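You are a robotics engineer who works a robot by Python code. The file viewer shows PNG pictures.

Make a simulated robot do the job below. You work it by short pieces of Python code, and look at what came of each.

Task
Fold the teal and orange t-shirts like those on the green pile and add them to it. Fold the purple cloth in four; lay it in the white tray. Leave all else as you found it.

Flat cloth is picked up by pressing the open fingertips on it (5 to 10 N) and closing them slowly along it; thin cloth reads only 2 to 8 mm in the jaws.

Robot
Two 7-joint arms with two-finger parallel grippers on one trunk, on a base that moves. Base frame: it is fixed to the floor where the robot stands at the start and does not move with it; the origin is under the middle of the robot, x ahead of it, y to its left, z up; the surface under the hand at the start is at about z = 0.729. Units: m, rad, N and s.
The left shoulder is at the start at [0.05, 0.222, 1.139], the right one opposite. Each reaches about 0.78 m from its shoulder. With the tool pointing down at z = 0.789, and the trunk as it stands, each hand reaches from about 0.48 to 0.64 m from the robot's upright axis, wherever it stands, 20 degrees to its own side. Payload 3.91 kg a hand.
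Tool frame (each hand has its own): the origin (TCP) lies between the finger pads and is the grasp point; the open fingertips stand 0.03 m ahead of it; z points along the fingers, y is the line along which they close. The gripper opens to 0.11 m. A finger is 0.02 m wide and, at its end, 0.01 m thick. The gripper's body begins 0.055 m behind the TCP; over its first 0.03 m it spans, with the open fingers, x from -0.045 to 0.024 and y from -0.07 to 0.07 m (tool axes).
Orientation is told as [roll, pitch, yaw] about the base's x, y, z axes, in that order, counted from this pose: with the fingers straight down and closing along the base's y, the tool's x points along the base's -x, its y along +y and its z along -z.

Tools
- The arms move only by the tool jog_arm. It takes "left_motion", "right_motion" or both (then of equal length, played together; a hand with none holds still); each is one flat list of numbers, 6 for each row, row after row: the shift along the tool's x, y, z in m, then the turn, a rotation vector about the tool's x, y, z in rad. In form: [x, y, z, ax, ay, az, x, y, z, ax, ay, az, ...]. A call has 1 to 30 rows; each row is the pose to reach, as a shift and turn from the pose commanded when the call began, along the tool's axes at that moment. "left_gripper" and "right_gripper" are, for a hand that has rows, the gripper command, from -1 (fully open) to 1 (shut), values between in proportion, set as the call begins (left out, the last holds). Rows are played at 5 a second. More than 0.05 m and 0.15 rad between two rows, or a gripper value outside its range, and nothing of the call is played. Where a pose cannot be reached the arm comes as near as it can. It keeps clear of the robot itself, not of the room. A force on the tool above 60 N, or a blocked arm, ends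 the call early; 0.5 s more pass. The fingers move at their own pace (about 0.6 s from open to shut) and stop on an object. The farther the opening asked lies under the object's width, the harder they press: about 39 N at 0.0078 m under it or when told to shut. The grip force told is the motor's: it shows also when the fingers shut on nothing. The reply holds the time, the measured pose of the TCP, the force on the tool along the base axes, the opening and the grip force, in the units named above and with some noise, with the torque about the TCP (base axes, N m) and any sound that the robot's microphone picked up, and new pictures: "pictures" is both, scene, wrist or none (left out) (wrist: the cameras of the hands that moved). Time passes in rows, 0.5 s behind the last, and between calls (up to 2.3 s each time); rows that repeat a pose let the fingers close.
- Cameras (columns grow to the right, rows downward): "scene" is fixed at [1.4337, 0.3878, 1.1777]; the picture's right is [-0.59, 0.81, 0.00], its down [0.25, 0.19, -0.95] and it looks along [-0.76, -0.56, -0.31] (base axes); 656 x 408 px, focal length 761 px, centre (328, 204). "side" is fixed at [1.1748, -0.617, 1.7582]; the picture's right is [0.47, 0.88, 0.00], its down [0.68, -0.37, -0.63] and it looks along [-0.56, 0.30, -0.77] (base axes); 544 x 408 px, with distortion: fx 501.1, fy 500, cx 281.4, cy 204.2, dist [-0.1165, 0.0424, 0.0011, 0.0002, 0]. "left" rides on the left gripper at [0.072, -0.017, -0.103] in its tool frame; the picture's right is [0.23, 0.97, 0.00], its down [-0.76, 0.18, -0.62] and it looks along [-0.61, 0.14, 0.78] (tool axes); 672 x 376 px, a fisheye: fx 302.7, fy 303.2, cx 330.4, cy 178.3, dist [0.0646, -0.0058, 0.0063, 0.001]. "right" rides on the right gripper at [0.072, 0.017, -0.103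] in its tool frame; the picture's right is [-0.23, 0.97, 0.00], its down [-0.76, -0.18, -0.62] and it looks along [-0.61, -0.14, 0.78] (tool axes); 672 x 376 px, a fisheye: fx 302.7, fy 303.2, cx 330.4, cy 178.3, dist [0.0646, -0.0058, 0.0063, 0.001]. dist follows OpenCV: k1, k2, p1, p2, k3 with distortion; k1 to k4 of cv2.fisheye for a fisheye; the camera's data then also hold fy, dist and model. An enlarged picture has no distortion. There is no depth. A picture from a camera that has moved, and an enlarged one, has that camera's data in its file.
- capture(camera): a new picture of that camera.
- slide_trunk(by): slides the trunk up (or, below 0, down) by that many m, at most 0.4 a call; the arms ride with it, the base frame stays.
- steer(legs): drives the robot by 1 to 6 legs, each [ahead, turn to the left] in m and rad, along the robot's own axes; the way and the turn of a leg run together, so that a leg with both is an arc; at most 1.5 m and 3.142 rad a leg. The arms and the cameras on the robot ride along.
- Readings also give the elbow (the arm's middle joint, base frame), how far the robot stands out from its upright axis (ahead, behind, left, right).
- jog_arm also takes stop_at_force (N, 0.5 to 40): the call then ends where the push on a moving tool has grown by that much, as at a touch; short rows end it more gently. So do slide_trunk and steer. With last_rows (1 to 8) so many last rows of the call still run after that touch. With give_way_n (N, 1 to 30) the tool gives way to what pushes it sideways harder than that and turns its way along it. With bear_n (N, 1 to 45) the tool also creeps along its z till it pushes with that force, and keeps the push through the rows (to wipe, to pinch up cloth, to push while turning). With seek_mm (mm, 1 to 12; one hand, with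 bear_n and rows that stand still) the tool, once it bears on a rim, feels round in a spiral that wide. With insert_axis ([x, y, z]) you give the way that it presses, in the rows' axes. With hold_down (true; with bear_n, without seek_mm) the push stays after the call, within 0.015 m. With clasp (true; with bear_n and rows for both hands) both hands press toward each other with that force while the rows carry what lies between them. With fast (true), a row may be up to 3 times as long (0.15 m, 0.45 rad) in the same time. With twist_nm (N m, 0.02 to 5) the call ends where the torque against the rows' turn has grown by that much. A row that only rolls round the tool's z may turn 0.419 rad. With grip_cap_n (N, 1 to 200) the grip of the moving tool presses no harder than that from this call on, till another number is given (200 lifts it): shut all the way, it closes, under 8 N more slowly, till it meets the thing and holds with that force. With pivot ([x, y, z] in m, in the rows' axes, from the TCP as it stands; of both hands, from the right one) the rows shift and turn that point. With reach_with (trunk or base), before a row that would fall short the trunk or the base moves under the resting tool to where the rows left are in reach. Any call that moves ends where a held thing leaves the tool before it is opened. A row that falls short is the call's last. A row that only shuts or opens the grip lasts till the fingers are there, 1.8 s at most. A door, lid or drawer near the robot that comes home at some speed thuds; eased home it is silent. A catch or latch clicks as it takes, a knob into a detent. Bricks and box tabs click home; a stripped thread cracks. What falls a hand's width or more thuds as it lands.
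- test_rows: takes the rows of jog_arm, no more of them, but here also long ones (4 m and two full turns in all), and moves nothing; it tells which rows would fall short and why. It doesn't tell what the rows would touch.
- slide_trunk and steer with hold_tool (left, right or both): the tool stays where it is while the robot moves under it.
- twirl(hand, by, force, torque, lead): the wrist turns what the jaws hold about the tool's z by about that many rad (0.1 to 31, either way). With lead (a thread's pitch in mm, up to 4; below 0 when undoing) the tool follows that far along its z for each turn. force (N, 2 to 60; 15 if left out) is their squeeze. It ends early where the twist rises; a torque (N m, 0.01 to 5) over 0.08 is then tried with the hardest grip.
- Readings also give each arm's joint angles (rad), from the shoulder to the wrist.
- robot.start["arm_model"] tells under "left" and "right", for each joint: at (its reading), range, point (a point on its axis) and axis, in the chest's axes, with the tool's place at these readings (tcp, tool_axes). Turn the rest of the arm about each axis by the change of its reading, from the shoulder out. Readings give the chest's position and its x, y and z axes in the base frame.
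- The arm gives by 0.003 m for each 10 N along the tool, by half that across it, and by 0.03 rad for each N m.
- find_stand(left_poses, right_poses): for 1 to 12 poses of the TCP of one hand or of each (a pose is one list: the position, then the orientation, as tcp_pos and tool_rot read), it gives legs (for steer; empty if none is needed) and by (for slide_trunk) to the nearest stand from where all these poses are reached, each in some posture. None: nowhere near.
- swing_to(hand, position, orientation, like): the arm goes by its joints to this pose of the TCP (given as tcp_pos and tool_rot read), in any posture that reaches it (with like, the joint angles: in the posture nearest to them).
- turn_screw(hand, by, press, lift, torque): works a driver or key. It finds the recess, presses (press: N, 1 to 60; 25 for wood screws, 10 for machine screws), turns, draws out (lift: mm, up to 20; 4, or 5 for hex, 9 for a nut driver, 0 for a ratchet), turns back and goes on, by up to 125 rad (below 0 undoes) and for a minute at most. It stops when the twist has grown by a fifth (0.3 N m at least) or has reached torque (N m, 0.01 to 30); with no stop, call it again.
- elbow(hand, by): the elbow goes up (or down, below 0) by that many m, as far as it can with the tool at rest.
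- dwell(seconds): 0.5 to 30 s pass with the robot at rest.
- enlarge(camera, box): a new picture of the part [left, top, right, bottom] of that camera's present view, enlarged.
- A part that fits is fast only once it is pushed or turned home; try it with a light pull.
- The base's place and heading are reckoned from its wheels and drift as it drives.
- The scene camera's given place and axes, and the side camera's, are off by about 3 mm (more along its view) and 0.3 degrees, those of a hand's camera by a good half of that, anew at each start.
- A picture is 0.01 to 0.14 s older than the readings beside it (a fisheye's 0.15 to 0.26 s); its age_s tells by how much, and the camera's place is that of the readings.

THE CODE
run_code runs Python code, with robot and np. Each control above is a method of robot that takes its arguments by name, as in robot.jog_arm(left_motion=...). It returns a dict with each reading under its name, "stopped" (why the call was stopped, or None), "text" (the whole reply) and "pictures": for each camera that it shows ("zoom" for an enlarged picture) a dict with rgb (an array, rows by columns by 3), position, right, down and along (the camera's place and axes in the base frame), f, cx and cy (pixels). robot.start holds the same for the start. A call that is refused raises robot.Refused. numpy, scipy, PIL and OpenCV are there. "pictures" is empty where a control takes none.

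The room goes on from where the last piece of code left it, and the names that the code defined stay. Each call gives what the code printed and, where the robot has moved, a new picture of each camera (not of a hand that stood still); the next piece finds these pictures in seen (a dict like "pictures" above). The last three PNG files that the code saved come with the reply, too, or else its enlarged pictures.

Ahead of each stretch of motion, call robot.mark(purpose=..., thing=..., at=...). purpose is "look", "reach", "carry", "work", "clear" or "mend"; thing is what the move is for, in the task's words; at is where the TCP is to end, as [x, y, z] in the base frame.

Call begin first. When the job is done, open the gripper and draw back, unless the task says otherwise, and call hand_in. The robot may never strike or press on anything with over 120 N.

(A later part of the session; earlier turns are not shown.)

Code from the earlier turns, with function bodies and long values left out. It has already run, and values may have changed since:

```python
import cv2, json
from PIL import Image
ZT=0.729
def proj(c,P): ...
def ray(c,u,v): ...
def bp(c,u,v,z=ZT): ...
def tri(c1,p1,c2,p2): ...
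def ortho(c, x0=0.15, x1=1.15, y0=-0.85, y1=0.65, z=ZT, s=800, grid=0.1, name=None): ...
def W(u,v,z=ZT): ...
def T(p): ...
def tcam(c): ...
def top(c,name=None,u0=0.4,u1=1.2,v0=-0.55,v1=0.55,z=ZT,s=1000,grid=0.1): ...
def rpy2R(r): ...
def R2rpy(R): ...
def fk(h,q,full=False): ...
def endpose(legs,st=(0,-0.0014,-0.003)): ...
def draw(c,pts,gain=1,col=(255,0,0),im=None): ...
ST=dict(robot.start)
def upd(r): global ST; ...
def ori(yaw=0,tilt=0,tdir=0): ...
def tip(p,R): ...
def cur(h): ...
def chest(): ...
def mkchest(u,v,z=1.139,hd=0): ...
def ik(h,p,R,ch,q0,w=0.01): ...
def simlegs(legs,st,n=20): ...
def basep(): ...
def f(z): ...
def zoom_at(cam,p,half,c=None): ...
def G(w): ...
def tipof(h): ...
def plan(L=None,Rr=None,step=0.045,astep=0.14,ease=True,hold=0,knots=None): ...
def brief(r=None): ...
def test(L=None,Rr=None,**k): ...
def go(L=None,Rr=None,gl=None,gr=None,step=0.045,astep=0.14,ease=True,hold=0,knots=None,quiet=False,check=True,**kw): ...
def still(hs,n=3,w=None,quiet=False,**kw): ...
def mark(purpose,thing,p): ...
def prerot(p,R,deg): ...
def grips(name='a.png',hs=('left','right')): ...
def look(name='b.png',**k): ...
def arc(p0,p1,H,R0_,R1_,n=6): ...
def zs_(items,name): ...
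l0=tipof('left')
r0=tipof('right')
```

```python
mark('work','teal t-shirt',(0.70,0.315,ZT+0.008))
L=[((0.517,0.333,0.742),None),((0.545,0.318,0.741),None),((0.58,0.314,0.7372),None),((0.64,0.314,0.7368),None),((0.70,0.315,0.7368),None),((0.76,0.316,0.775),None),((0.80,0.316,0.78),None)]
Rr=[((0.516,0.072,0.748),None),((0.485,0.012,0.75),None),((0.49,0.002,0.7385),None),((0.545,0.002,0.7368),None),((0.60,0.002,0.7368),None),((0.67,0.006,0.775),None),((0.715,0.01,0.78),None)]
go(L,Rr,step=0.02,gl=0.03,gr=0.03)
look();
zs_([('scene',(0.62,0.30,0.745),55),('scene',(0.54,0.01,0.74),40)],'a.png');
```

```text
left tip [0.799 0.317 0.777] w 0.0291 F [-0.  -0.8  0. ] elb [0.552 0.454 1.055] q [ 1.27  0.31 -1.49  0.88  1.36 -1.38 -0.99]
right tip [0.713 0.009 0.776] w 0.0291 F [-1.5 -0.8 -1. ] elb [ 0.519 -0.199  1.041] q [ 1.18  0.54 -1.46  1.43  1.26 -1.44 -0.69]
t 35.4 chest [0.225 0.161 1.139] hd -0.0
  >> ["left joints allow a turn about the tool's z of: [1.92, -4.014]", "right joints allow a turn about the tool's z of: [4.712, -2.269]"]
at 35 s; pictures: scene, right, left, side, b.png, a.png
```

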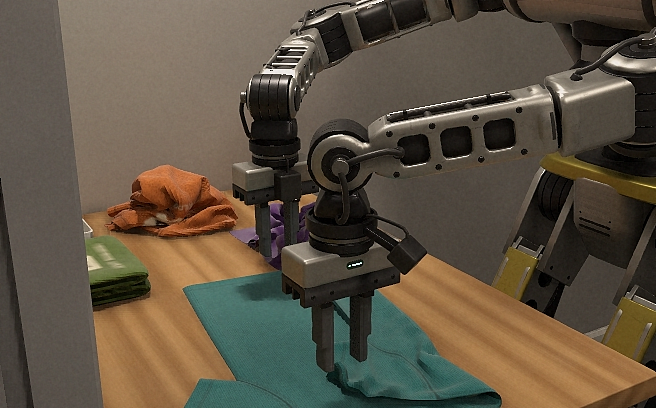

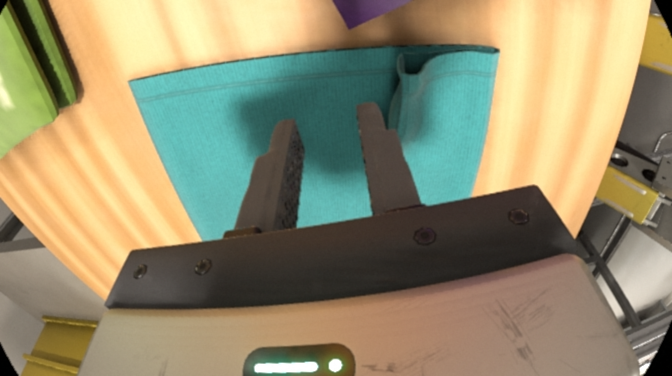

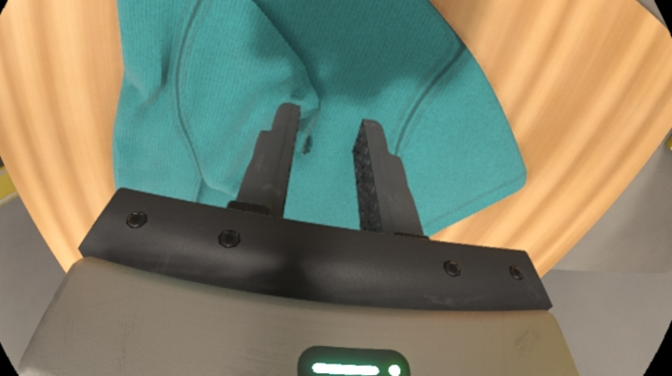

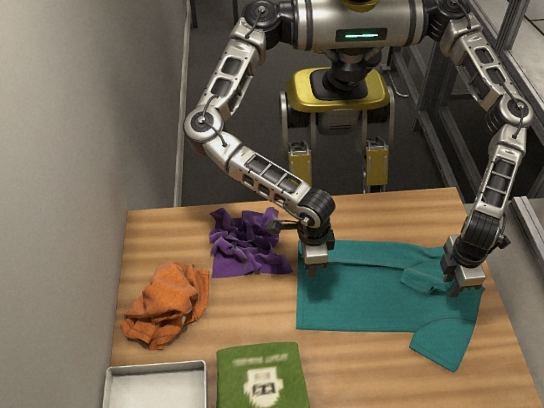

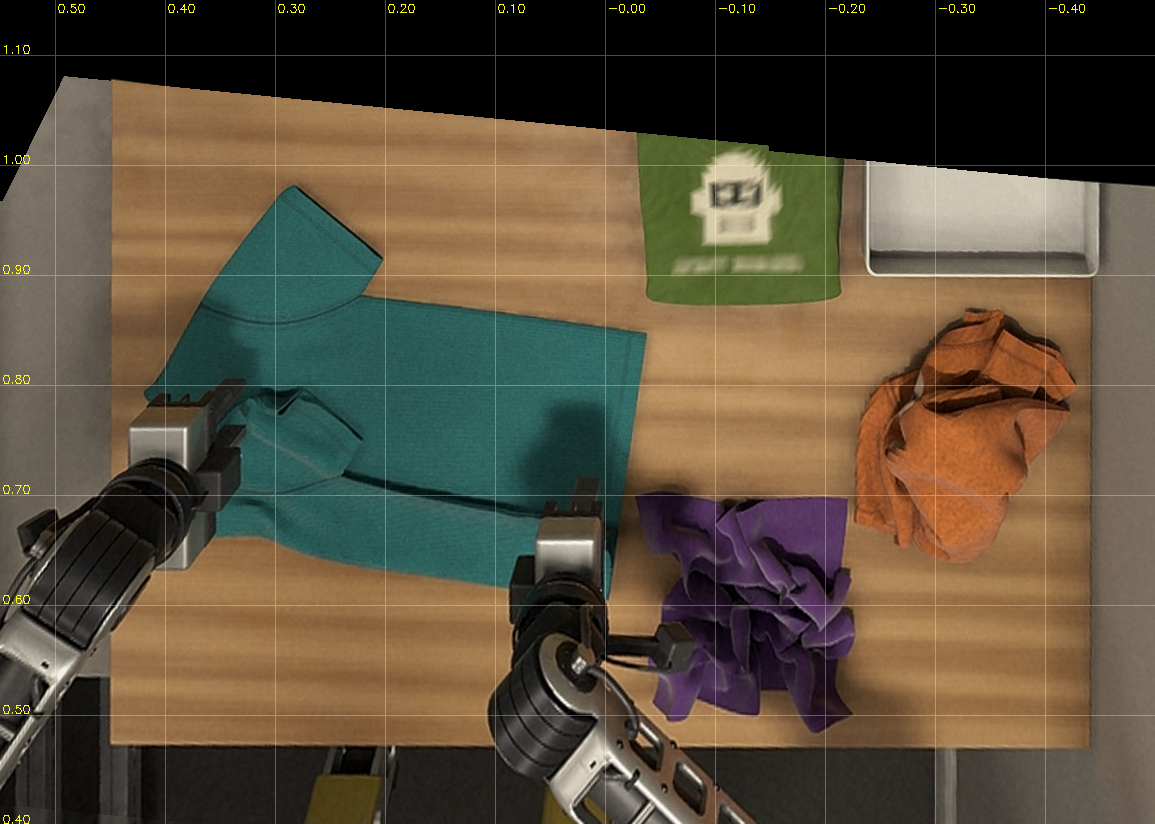

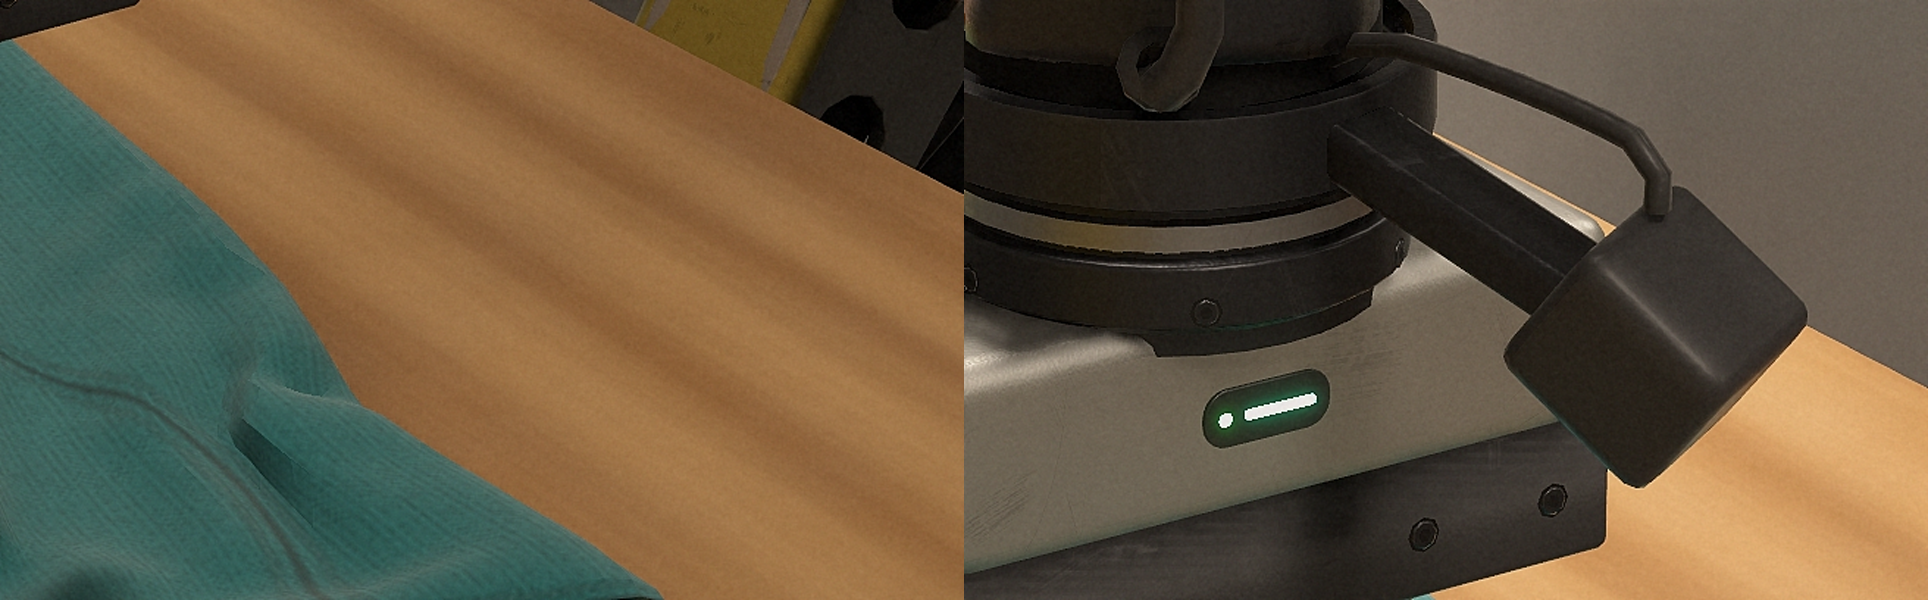

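```python
def rigid(A,B):
    A=np.array(A);B=np.array(B);a=A-A.mean(0);b=B-B.mean(0)
    th=np.arctan2((a[:,0]*b[:,1]-a[:,1]*b[:,0]).sum(),(a*b).sum());Q=np.array([[np.cos(th),-np.sin(th)],[np.sin(th),np.cos(th)]])
    return (lambda p:Q@(np.array(p[:2])-A.mean(0))+B.mean(0)),np.degrees(th)
f,th=rigid([(0.847,-0.037),(0.981,0.284)],[(0.740,-0.008),(0.833,0.327)]);print(th)
pL=(0.683,0.325);pR=(0.640,0.075)
qL_=f(pL)+[-0.006,0];qR_=f(pR);print(qL_,qR_)
mark('mend','teal t-shirt',(*qL_,ZT))
go([((0.72,0.322,0.775),None),((*pL,ZT+0.011),ori(-90-th))],[((0.665,0.06,0.775),None),((*pR,ZT+0.010),ori(90-th))],quiet=True)
still(['left','right'],n=5,bear_n=6)
go([((*qL_,tipof('left')[2]),ori(-90))],[((*qR_,tipof('right')[2]),ori(90))],step=0.02,bear_n=5)
look();
```

```text
7.142586819795413
[0.526 0.331] [0.521 0.077]
left tip [0.683 0.325 0.733] w 0.0291 F [0.6 0.7 5.6] elb [0.508 0.539 1.037] q [ 1.16  0.62 -1.6   1.52  1.24 -1.29 -0.74]
right tip [0.641 0.075 0.734] w 0.0291 F [-1.7 -1.4  5.8] elb [ 0.516 -0.178  1.008] q [ 1.07  0.46 -1.53  1.61  1.11 -1.41 -0.27]
t 37.8 chest [0.224 0.161 1.139] hd -0.0
  >> ["left joints allow a turn about the tool's z of: [2.269, -4.538]", "right joints allow a turn about the tool's z of: [4.014, -2.793]"]
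left tip [0.527 0.33  0.733] w 0.0295 F [0.9 0.2 6.1] elb [0.45  0.598 1.028] q [ 1.01  0.88 -1.66  2.14  0.98 -1.35 -0.22]
right tip [0.522 0.078 0.734] w 0.0291 F [ 1.9 -0.4  6. ] elb [ 0.488 -0.207  0.991] q [ 0.97  0.57 -1.62  2.05  0.94 -1.48 -0.05]
t 40.1 chest [0.224 0.161 1.139] hd -0.0
  >> ["left joints allow a turn about the tool's z of: [3.142, -4.014]", "right joints allow a turn about the tool's z of: [3.84, -3.316]"]
at 40 s; pictures: scene, right, left, side, b.png
```

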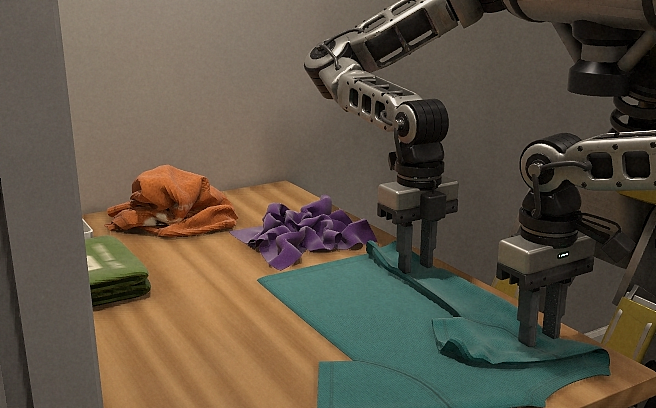

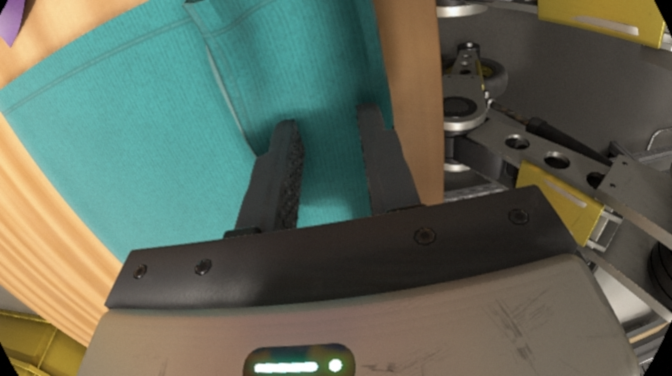

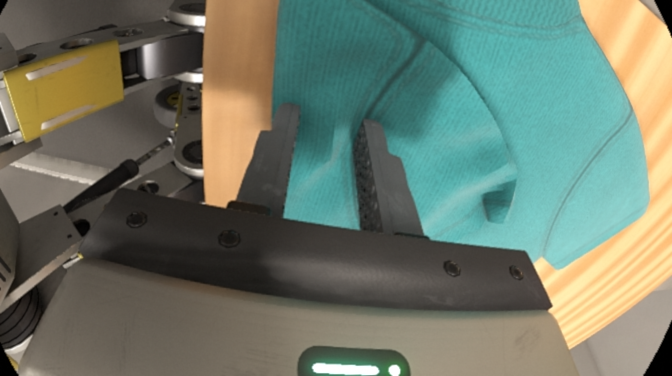

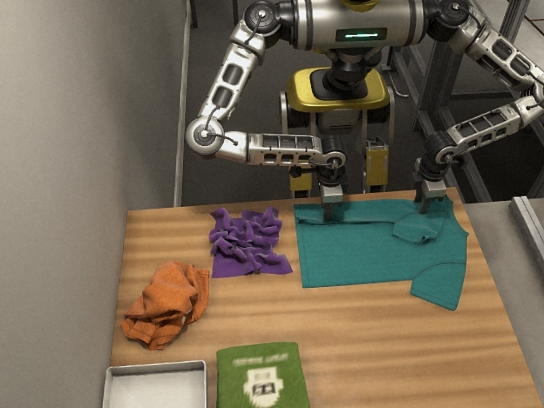

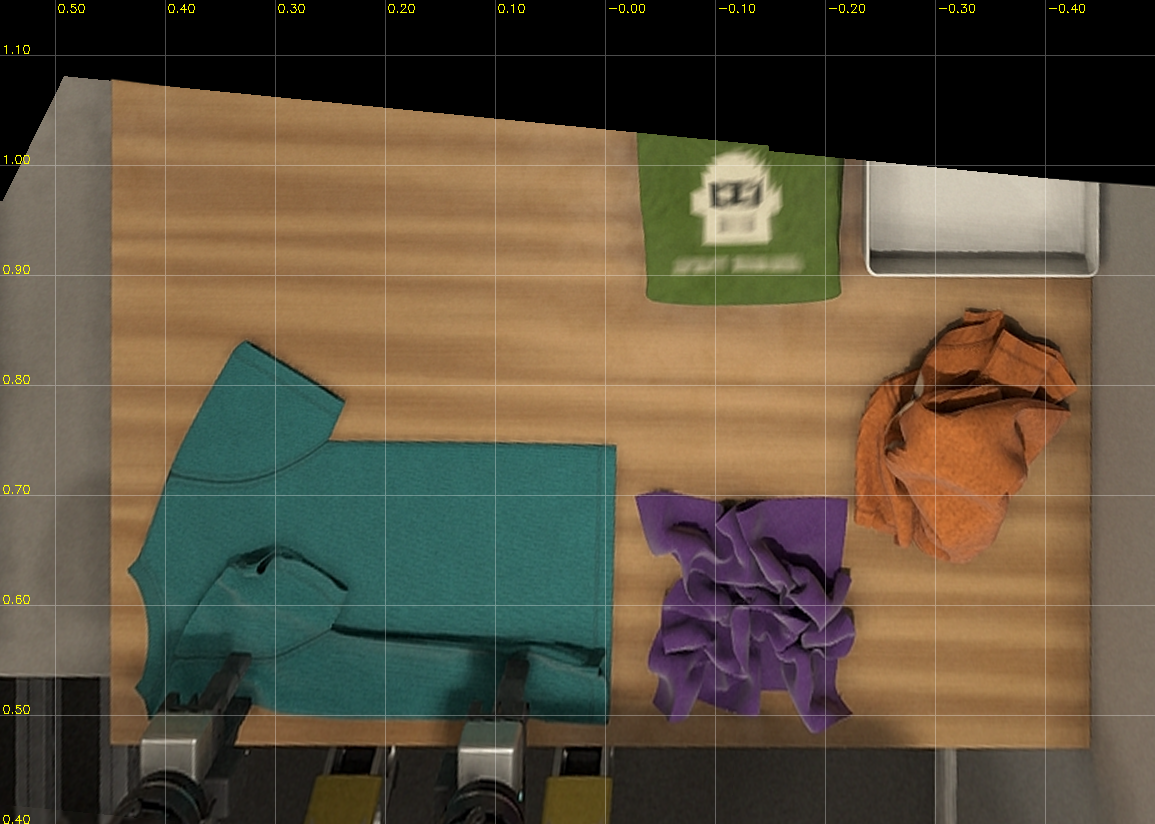

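```python
mark('reach','teal t-shirt',(0.815,0.325,ZT))
l0=tipof('left');r0=tipof('right')
go([(l0+[0,0,0.02],None),((0.60,0.328,0.79),None),((0.78,0.325,0.78),None),((0.815,0.325,ZT+0.012),ori(-90))],
   [(r0+[0,0,0.02],None),((0.58,0.06,0.785),None),((0.70,0.02,0.775),None),((0.722,0.012,ZT+0.011),ori(90))],gl=0.027,gr=0.027,step=0.04)
still(['left','right'],n=5,bear_n=7)
grips()
```

```text
left tip [0.814 0.325 0.737] w 0.0264 F [-0.8  1.3  1.5] elb [0.554 0.416 1.038] q [ 1.22  0.18 -1.46  0.57  1.34 -1.31 -1.17]
right tip [0.72  0.012 0.735] w 0.026 F [-1.3 -1.7 -0.6] elb [ 0.52  -0.184  1.024] q [ 1.13  0.48 -1.48  1.3   1.23 -1.36 -0.73]
t 42.6 chest [0.225 0.161 1.139] hd -0.0
  >> ["left joints allow a turn about the tool's z of: [1.745, -4.189]", "right joints allow a turn about the tool's z of: [4.712, -2.269]"]
left tip [0.814 0.326 0.731] w 0.0264 F [-1.3  2.1  6.7] elb [0.554 0.412 1.035] q [ 1.2   0.17 -1.45  0.54  1.33 -1.3  -1.18]
right tip [0.72  0.012 0.731] w 0.026 F [-2.4 -1.9  6.9] elb [ 0.52  -0.181  1.021] q [ 1.12  0.48 -1.48  1.29  1.22 -1.35 -0.74]
t 43.7 chest [0.223 0.161 1.139] hd -0.0
  >> ["left joints allow a turn about the tool's z of: [1.745, -4.189]", "right joints allow a turn about the tool's z of: [4.712, -2.269]"]
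at 44 s; pictures: scene, right, left, side, a.png
```

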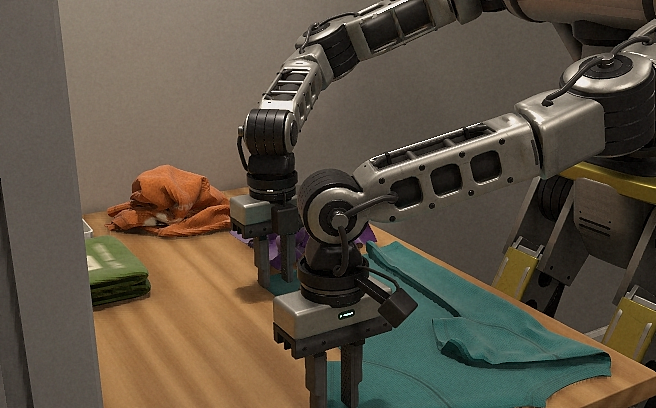

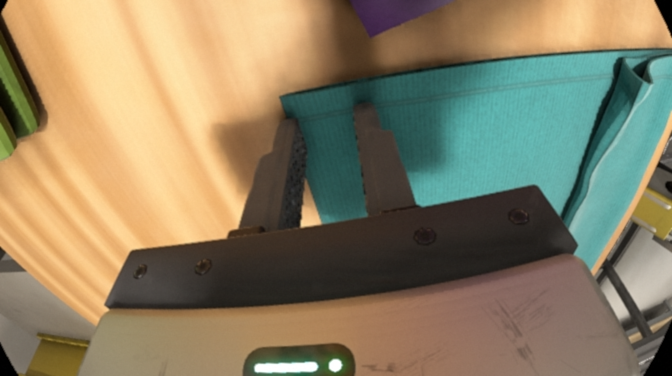

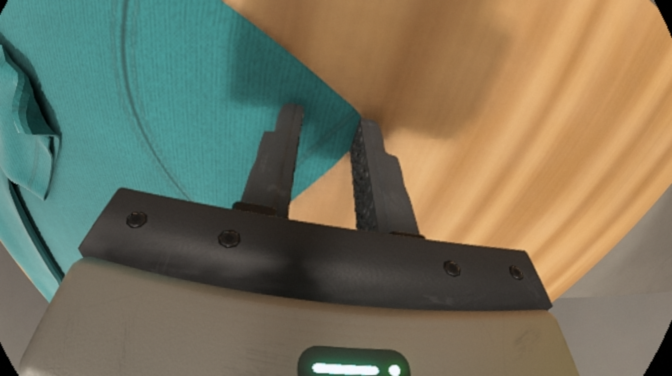

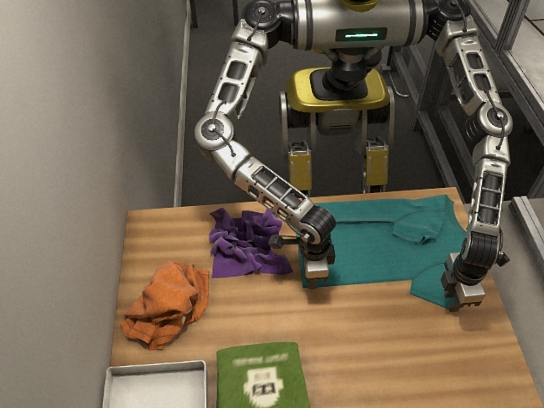

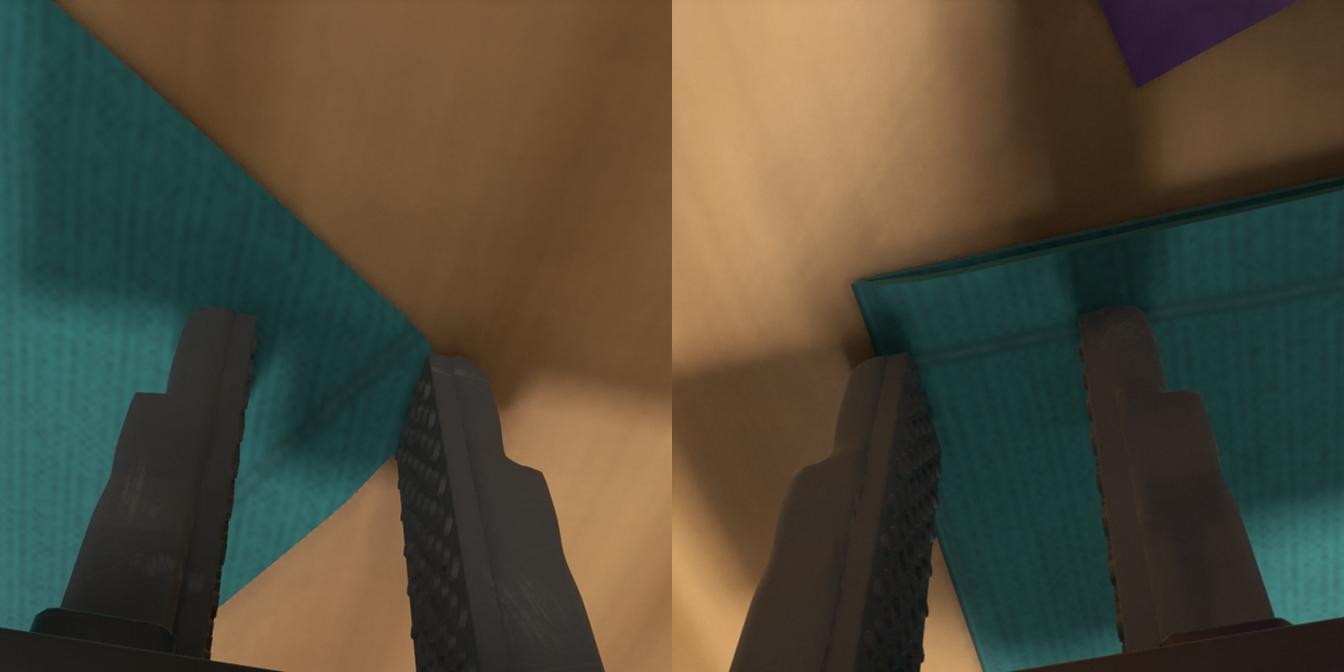

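```python
still(['left','right'],n=3,w=0,bear_n=7,grip_cap_n=25)
mark('work','teal t-shirt',(0.565,0.325,ZT+0.025))
L=arc(tipof('left'),(0.566,0.327,ZT+0.026),0.09,ori(-90),ori(-90,35,0))
Rr=arc(tipof('right'),(0.640,0.012,ZT+0.02),0.035,ori(90),ori(90,40,0))
if min(ST['left_width'],ST['right_width'])>0.001:
    go(L,Rr,step=0.03)
grips();look();
```

```text
left tip [0.814 0.326 0.731] w 0.0019 F [-0.8  2.1  7.2] elb [0.554 0.409 1.035] q [ 1.2   0.16 -1.45  0.53  1.33 -1.3  -1.18]
right tip [0.72  0.012 0.732] w 0.0 F [-1.5 -1.5  6.8] elb [ 0.52  -0.181  1.021] q [ 1.12  0.48 -1.48  1.29  1.22 -1.35 -0.74]
t 49.3 chest [0.223 0.161 1.139] hd -0.0
  >> ["left joints allow a turn about the tool's z of: [1.745, -4.189]", "right joints allow a turn about the tool's z of: [4.712, -2.269]"]
at 49 s; pictures: scene, right, left, side, a.png, b.png
```

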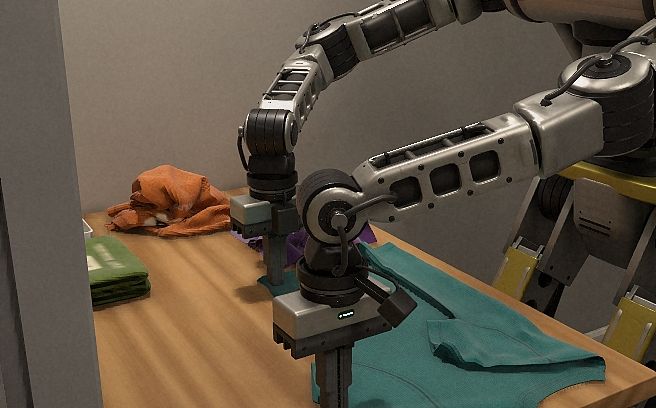

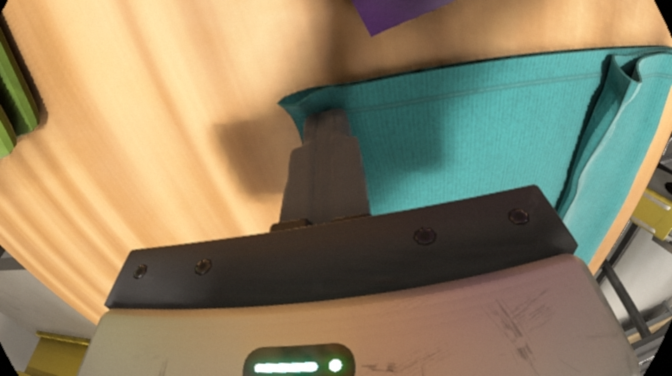

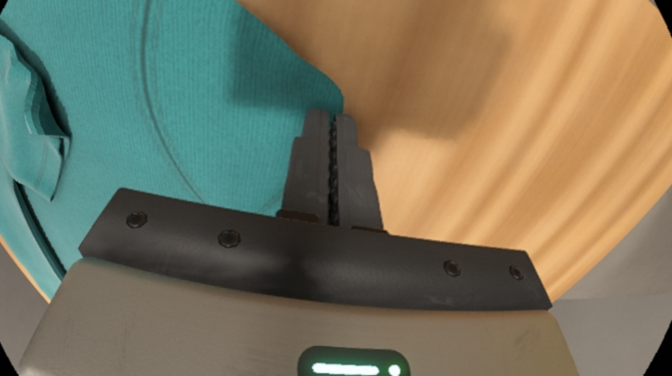

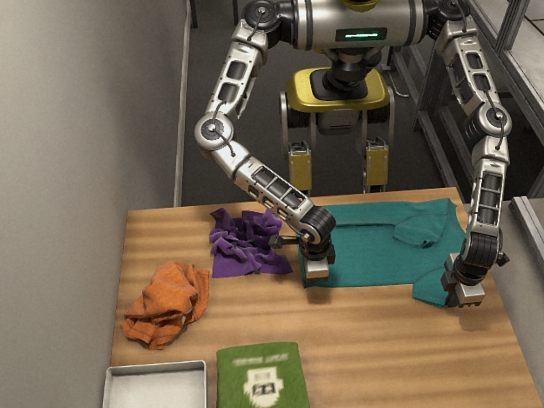

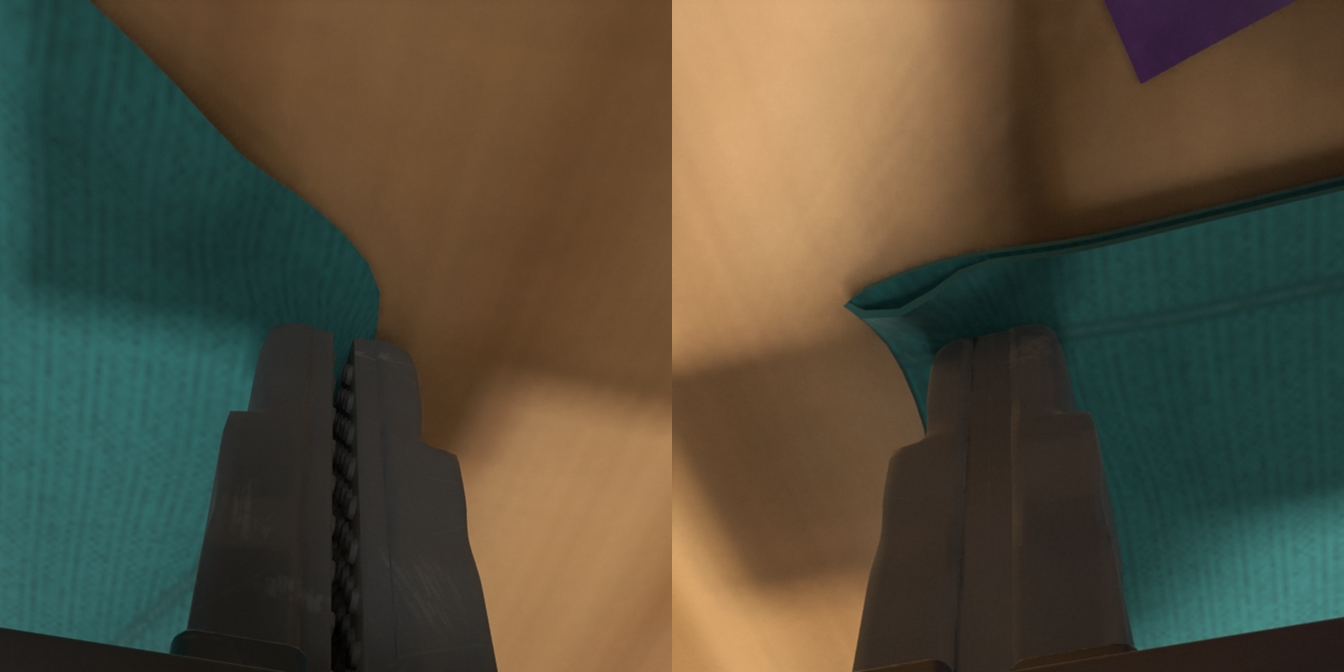

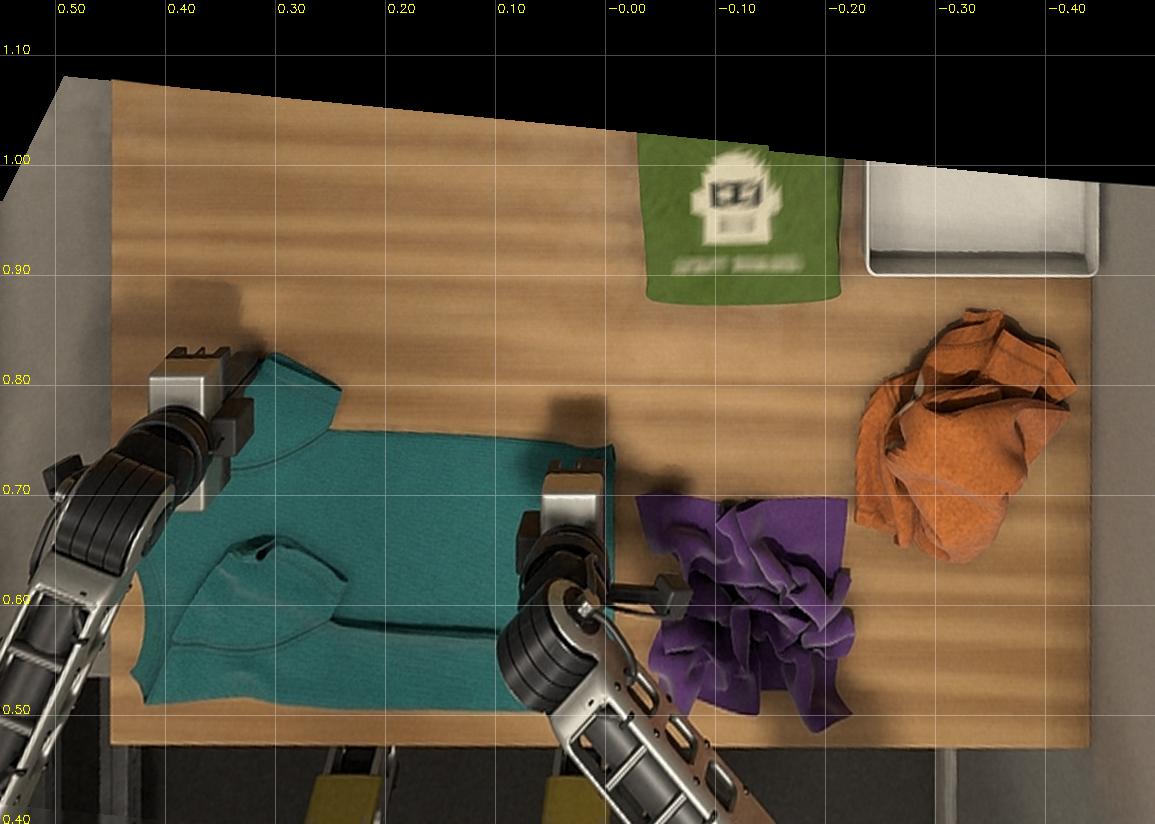

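```python
mark('mend','teal t-shirt',(0.72,0.012,ZT))
l0=tipof('left');r0=tipof('right')
go([(l0+[-0.004,0,0.018],None)],[(r0+[0,0,0.012],None)],quiet=True)
go(None,[((0.719,0.012,ZT+0.012),ori(90))],gr=0.04,hold=1)
grips()
print(T(bp(robot.capture(camera='right')['pictures']['right'],280,98,0.732)))
```

```text
left tip [0.81  0.327 0.746] w 0.0019 F [0.6 1.1 1. ] elb [0.553 0.431 1.04 ] q [ 1.22  0.23 -1.45  0.67  1.32 -1.34 -1.11]
right tip [0.719 0.012 0.741] w 0.04 F [-0.6 -0.1 -0.1] elb [ 0.52  -0.186  1.025] q [ 1.13  0.49 -1.48  1.33  1.22 -1.37 -0.72]
t 51.0 chest [0.224 0.161 1.139] hd -0.0
  >> ["right joints allow a turn about the tool's z of: [4.712, -2.269]"]
[ 0.742 -0.006  0.732]
at 51 s; pictures: scene, right, left, side, a.png
```

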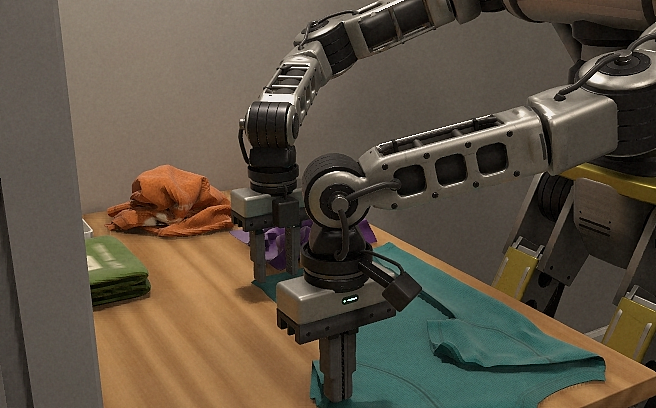

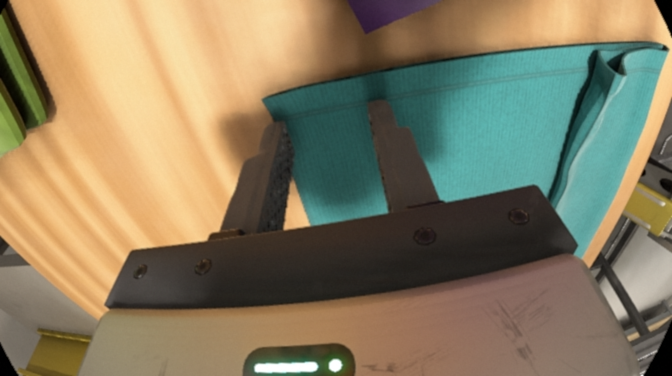

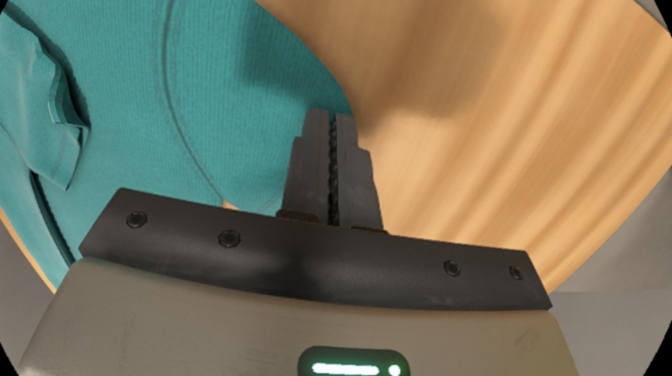

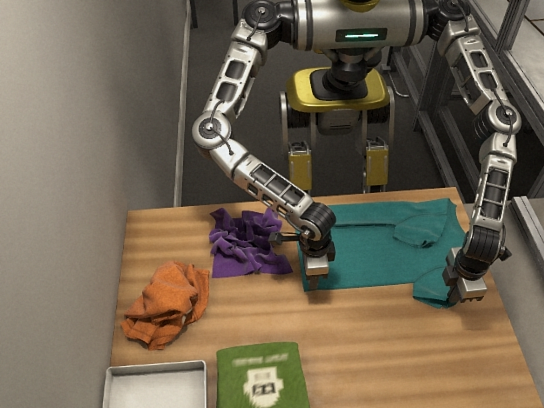

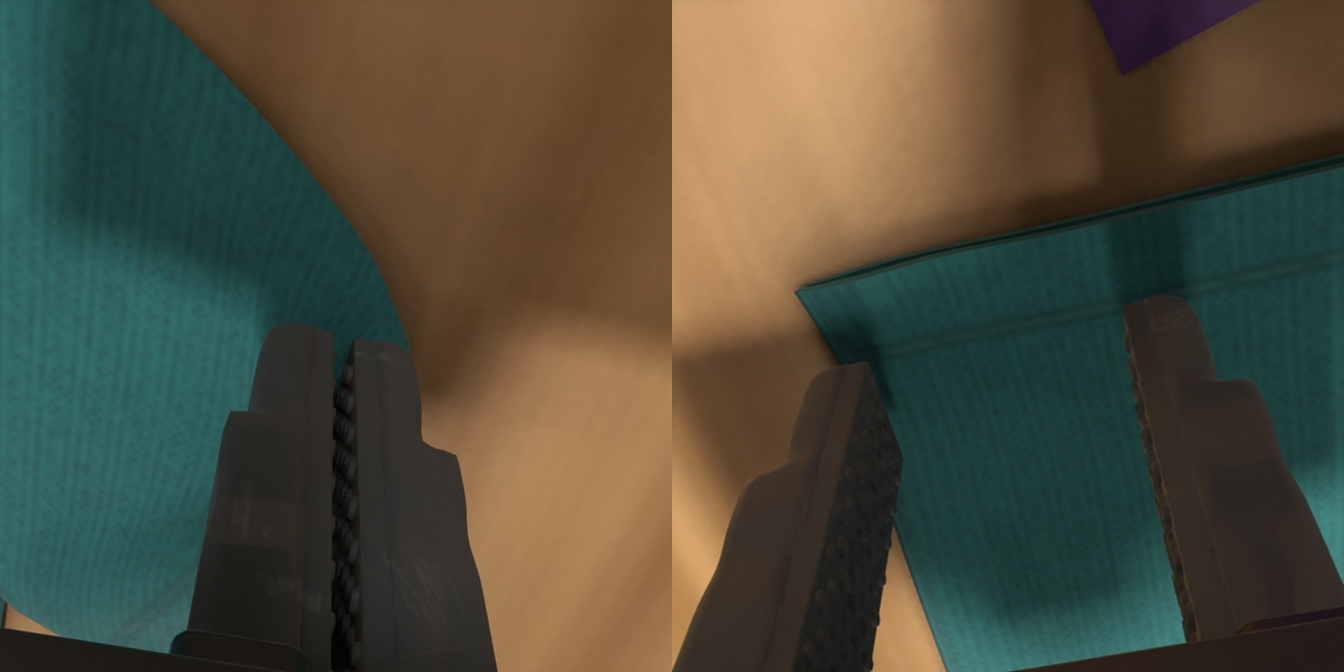

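```python
still(['right'],n=5,bear_n=8,quiet=True)
still(['right'],n=3,w=0,bear_n=8,grip_cap_n=35)
if min(ST['left_width'],ST['right_width'])>0.001:
    mark('work','teal t-shirt',(0.565,0.325,ZT+0.025))
    L=arc(tipof('left'),(0.572,0.327,ZT+0.026),0.085,ori(-90),ori(-90,35,0))
    Rr=arc(tipof('right'),(0.655,0.012,ZT+0.02),0.032,ori(90),ori(90,40,0))
    go(L,Rr,step=0.03)
grips();look();
```

```text
left tip [0.81  0.327 0.746] w 0.0019 F [0.5 0.9 1.2] elb [0.553 0.43  1.04 ] q [ 1.22  0.23 -1.45  0.67  1.32 -1.34 -1.11]
right tip [0.719 0.013 0.732] w 0.0031 F [-1.5  0.1  7.2] elb [ 0.518 -0.184  1.02 ] q [ 1.11  0.48 -1.47  1.3   1.22 -1.35 -0.74]
t 54.0 chest [0.224 0.161 1.139] hd -0.0
  >> ["right joints allow a turn about the tool's z of: [4.712, -2.269]"]
left tip [0.571 0.327 0.755] w 0.0019 F [0.7 0.6 1. ] elb [0.425 0.606 1.01 ] q [ 0.87  0.92 -1.76  2.32  0.11 -1.38  0.1 ]
right tip [0.655 0.011 0.745] w 0.0031 F [-3.  -1.9 -0.8] elb [ 0.445 -0.256  0.993] q [ 0.87  0.77 -1.64  2.05  0.13 -1.27  0.01]
t 57.1 chest [0.224 0.161 1.139] hd -0.0
  >> ["left joints allow a turn about the tool's z of: [3.665, -4.363]", "right joints allow a turn about the tool's z of: [4.189, -3.665]"]
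at 58 s; pictures: scene, right, left, side, a.png, b.png
```

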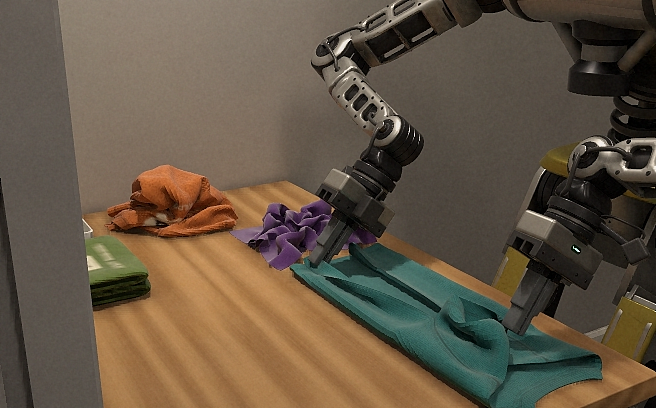

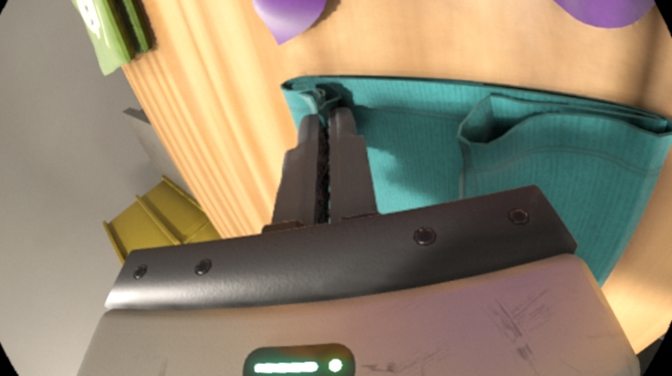

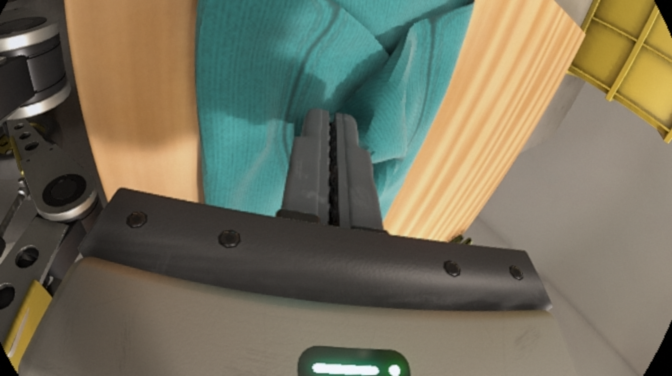

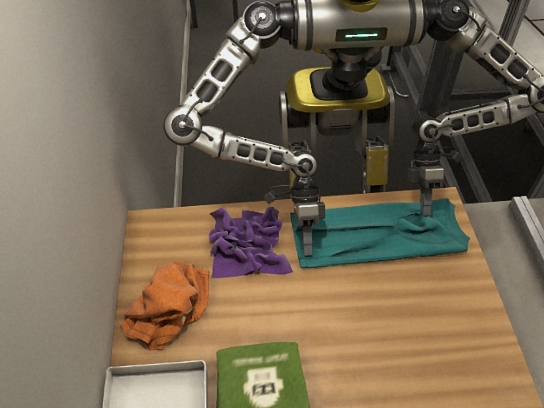

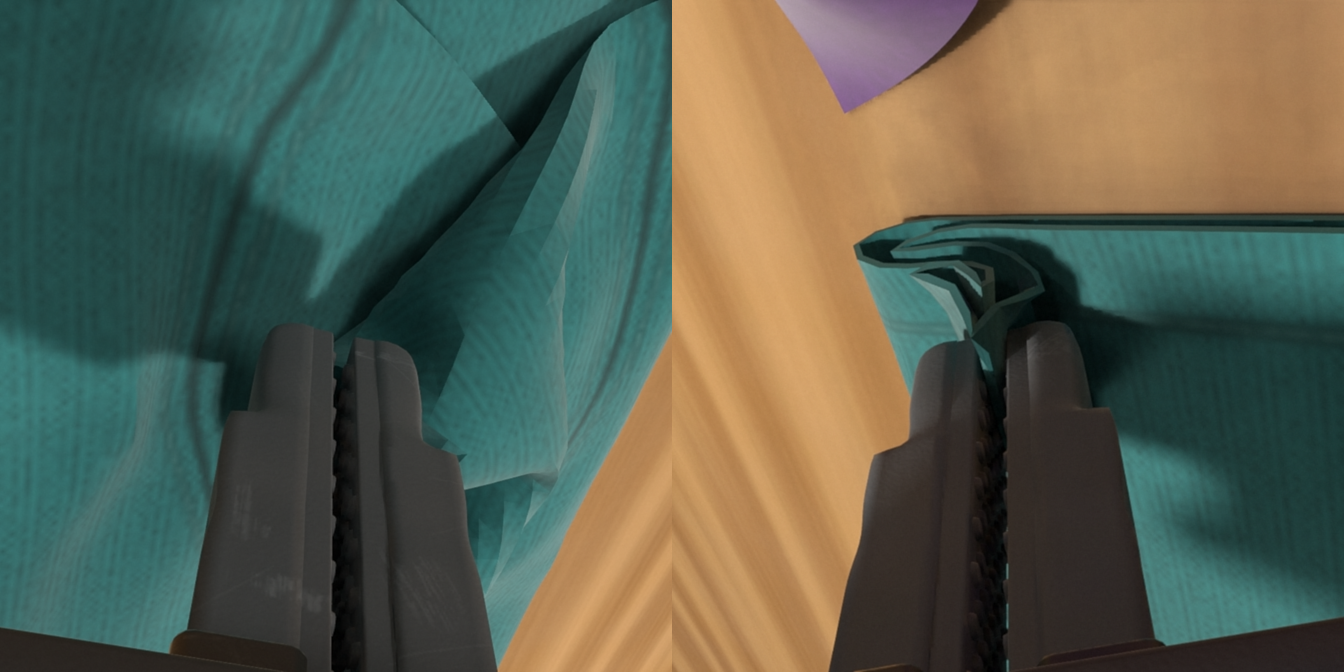

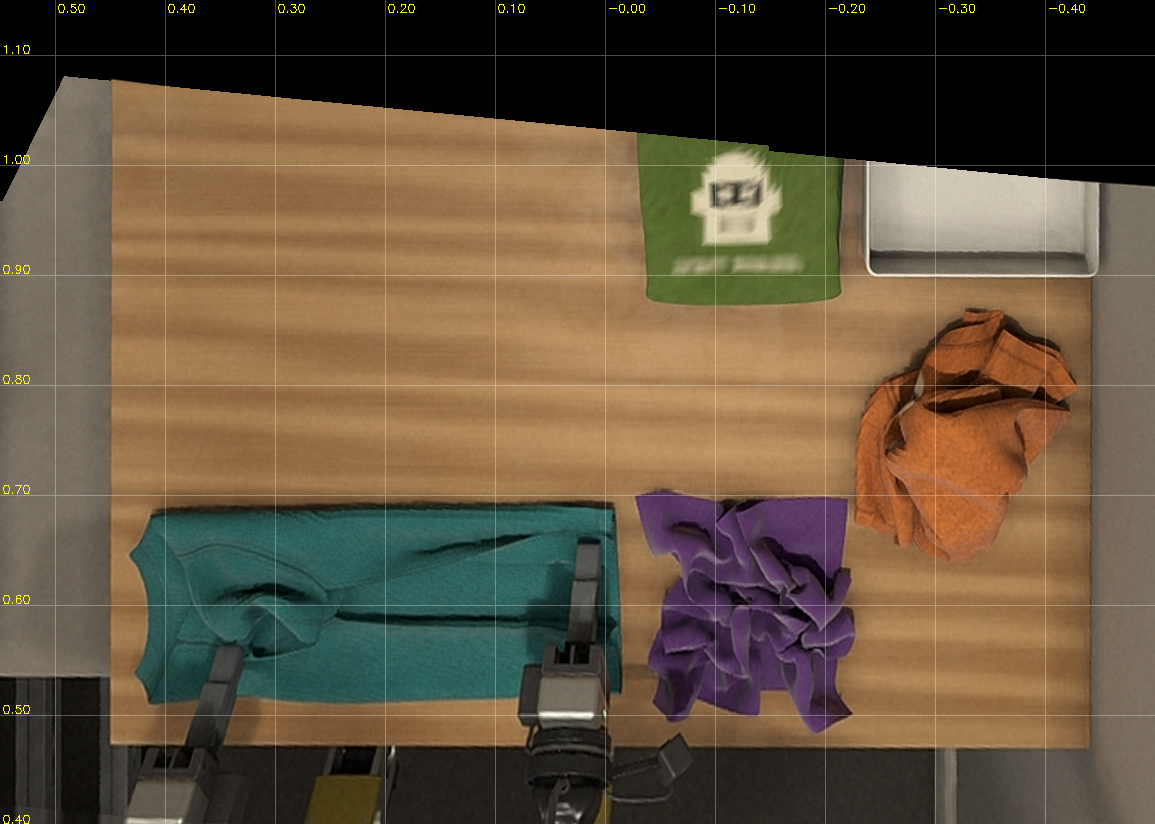

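```python
mark('work','teal t-shirt',(0.53,0.33,ZT+0.02))
go([((0.53,0.331,ZT+0.02),ori(-90,45,0))],step=0.015,astep=0.06)
look();
zs_([('scene',(0.60,0.31,0.745),70),('left',(0.58,0.32,0.74),90)],'a.png');
```

```text
left tip [0.531 0.331 0.749] w 0.0019 F [ 0.5  2.3 -0.9] elb [0.396 0.607 0.984] q [ 0.69  0.92 -1.88  2.36 -0.34 -1.5   0.23]
right tip [0.655 0.012 0.745] w 0.0031 F [-3.2 -1.9 -0.8] elb [ 0.445 -0.256  0.993] q [ 0.87  0.77 -1.64  2.05  0.13 -1.28  0.01]
t 59.2 chest [0.225 0.161 1.139] hd -0.0
  >> ["left joints allow a turn about the tool's z of: [3.665, -3.84]"]
at 59 s; pictures: scene, left, side, b.png, a.png
```

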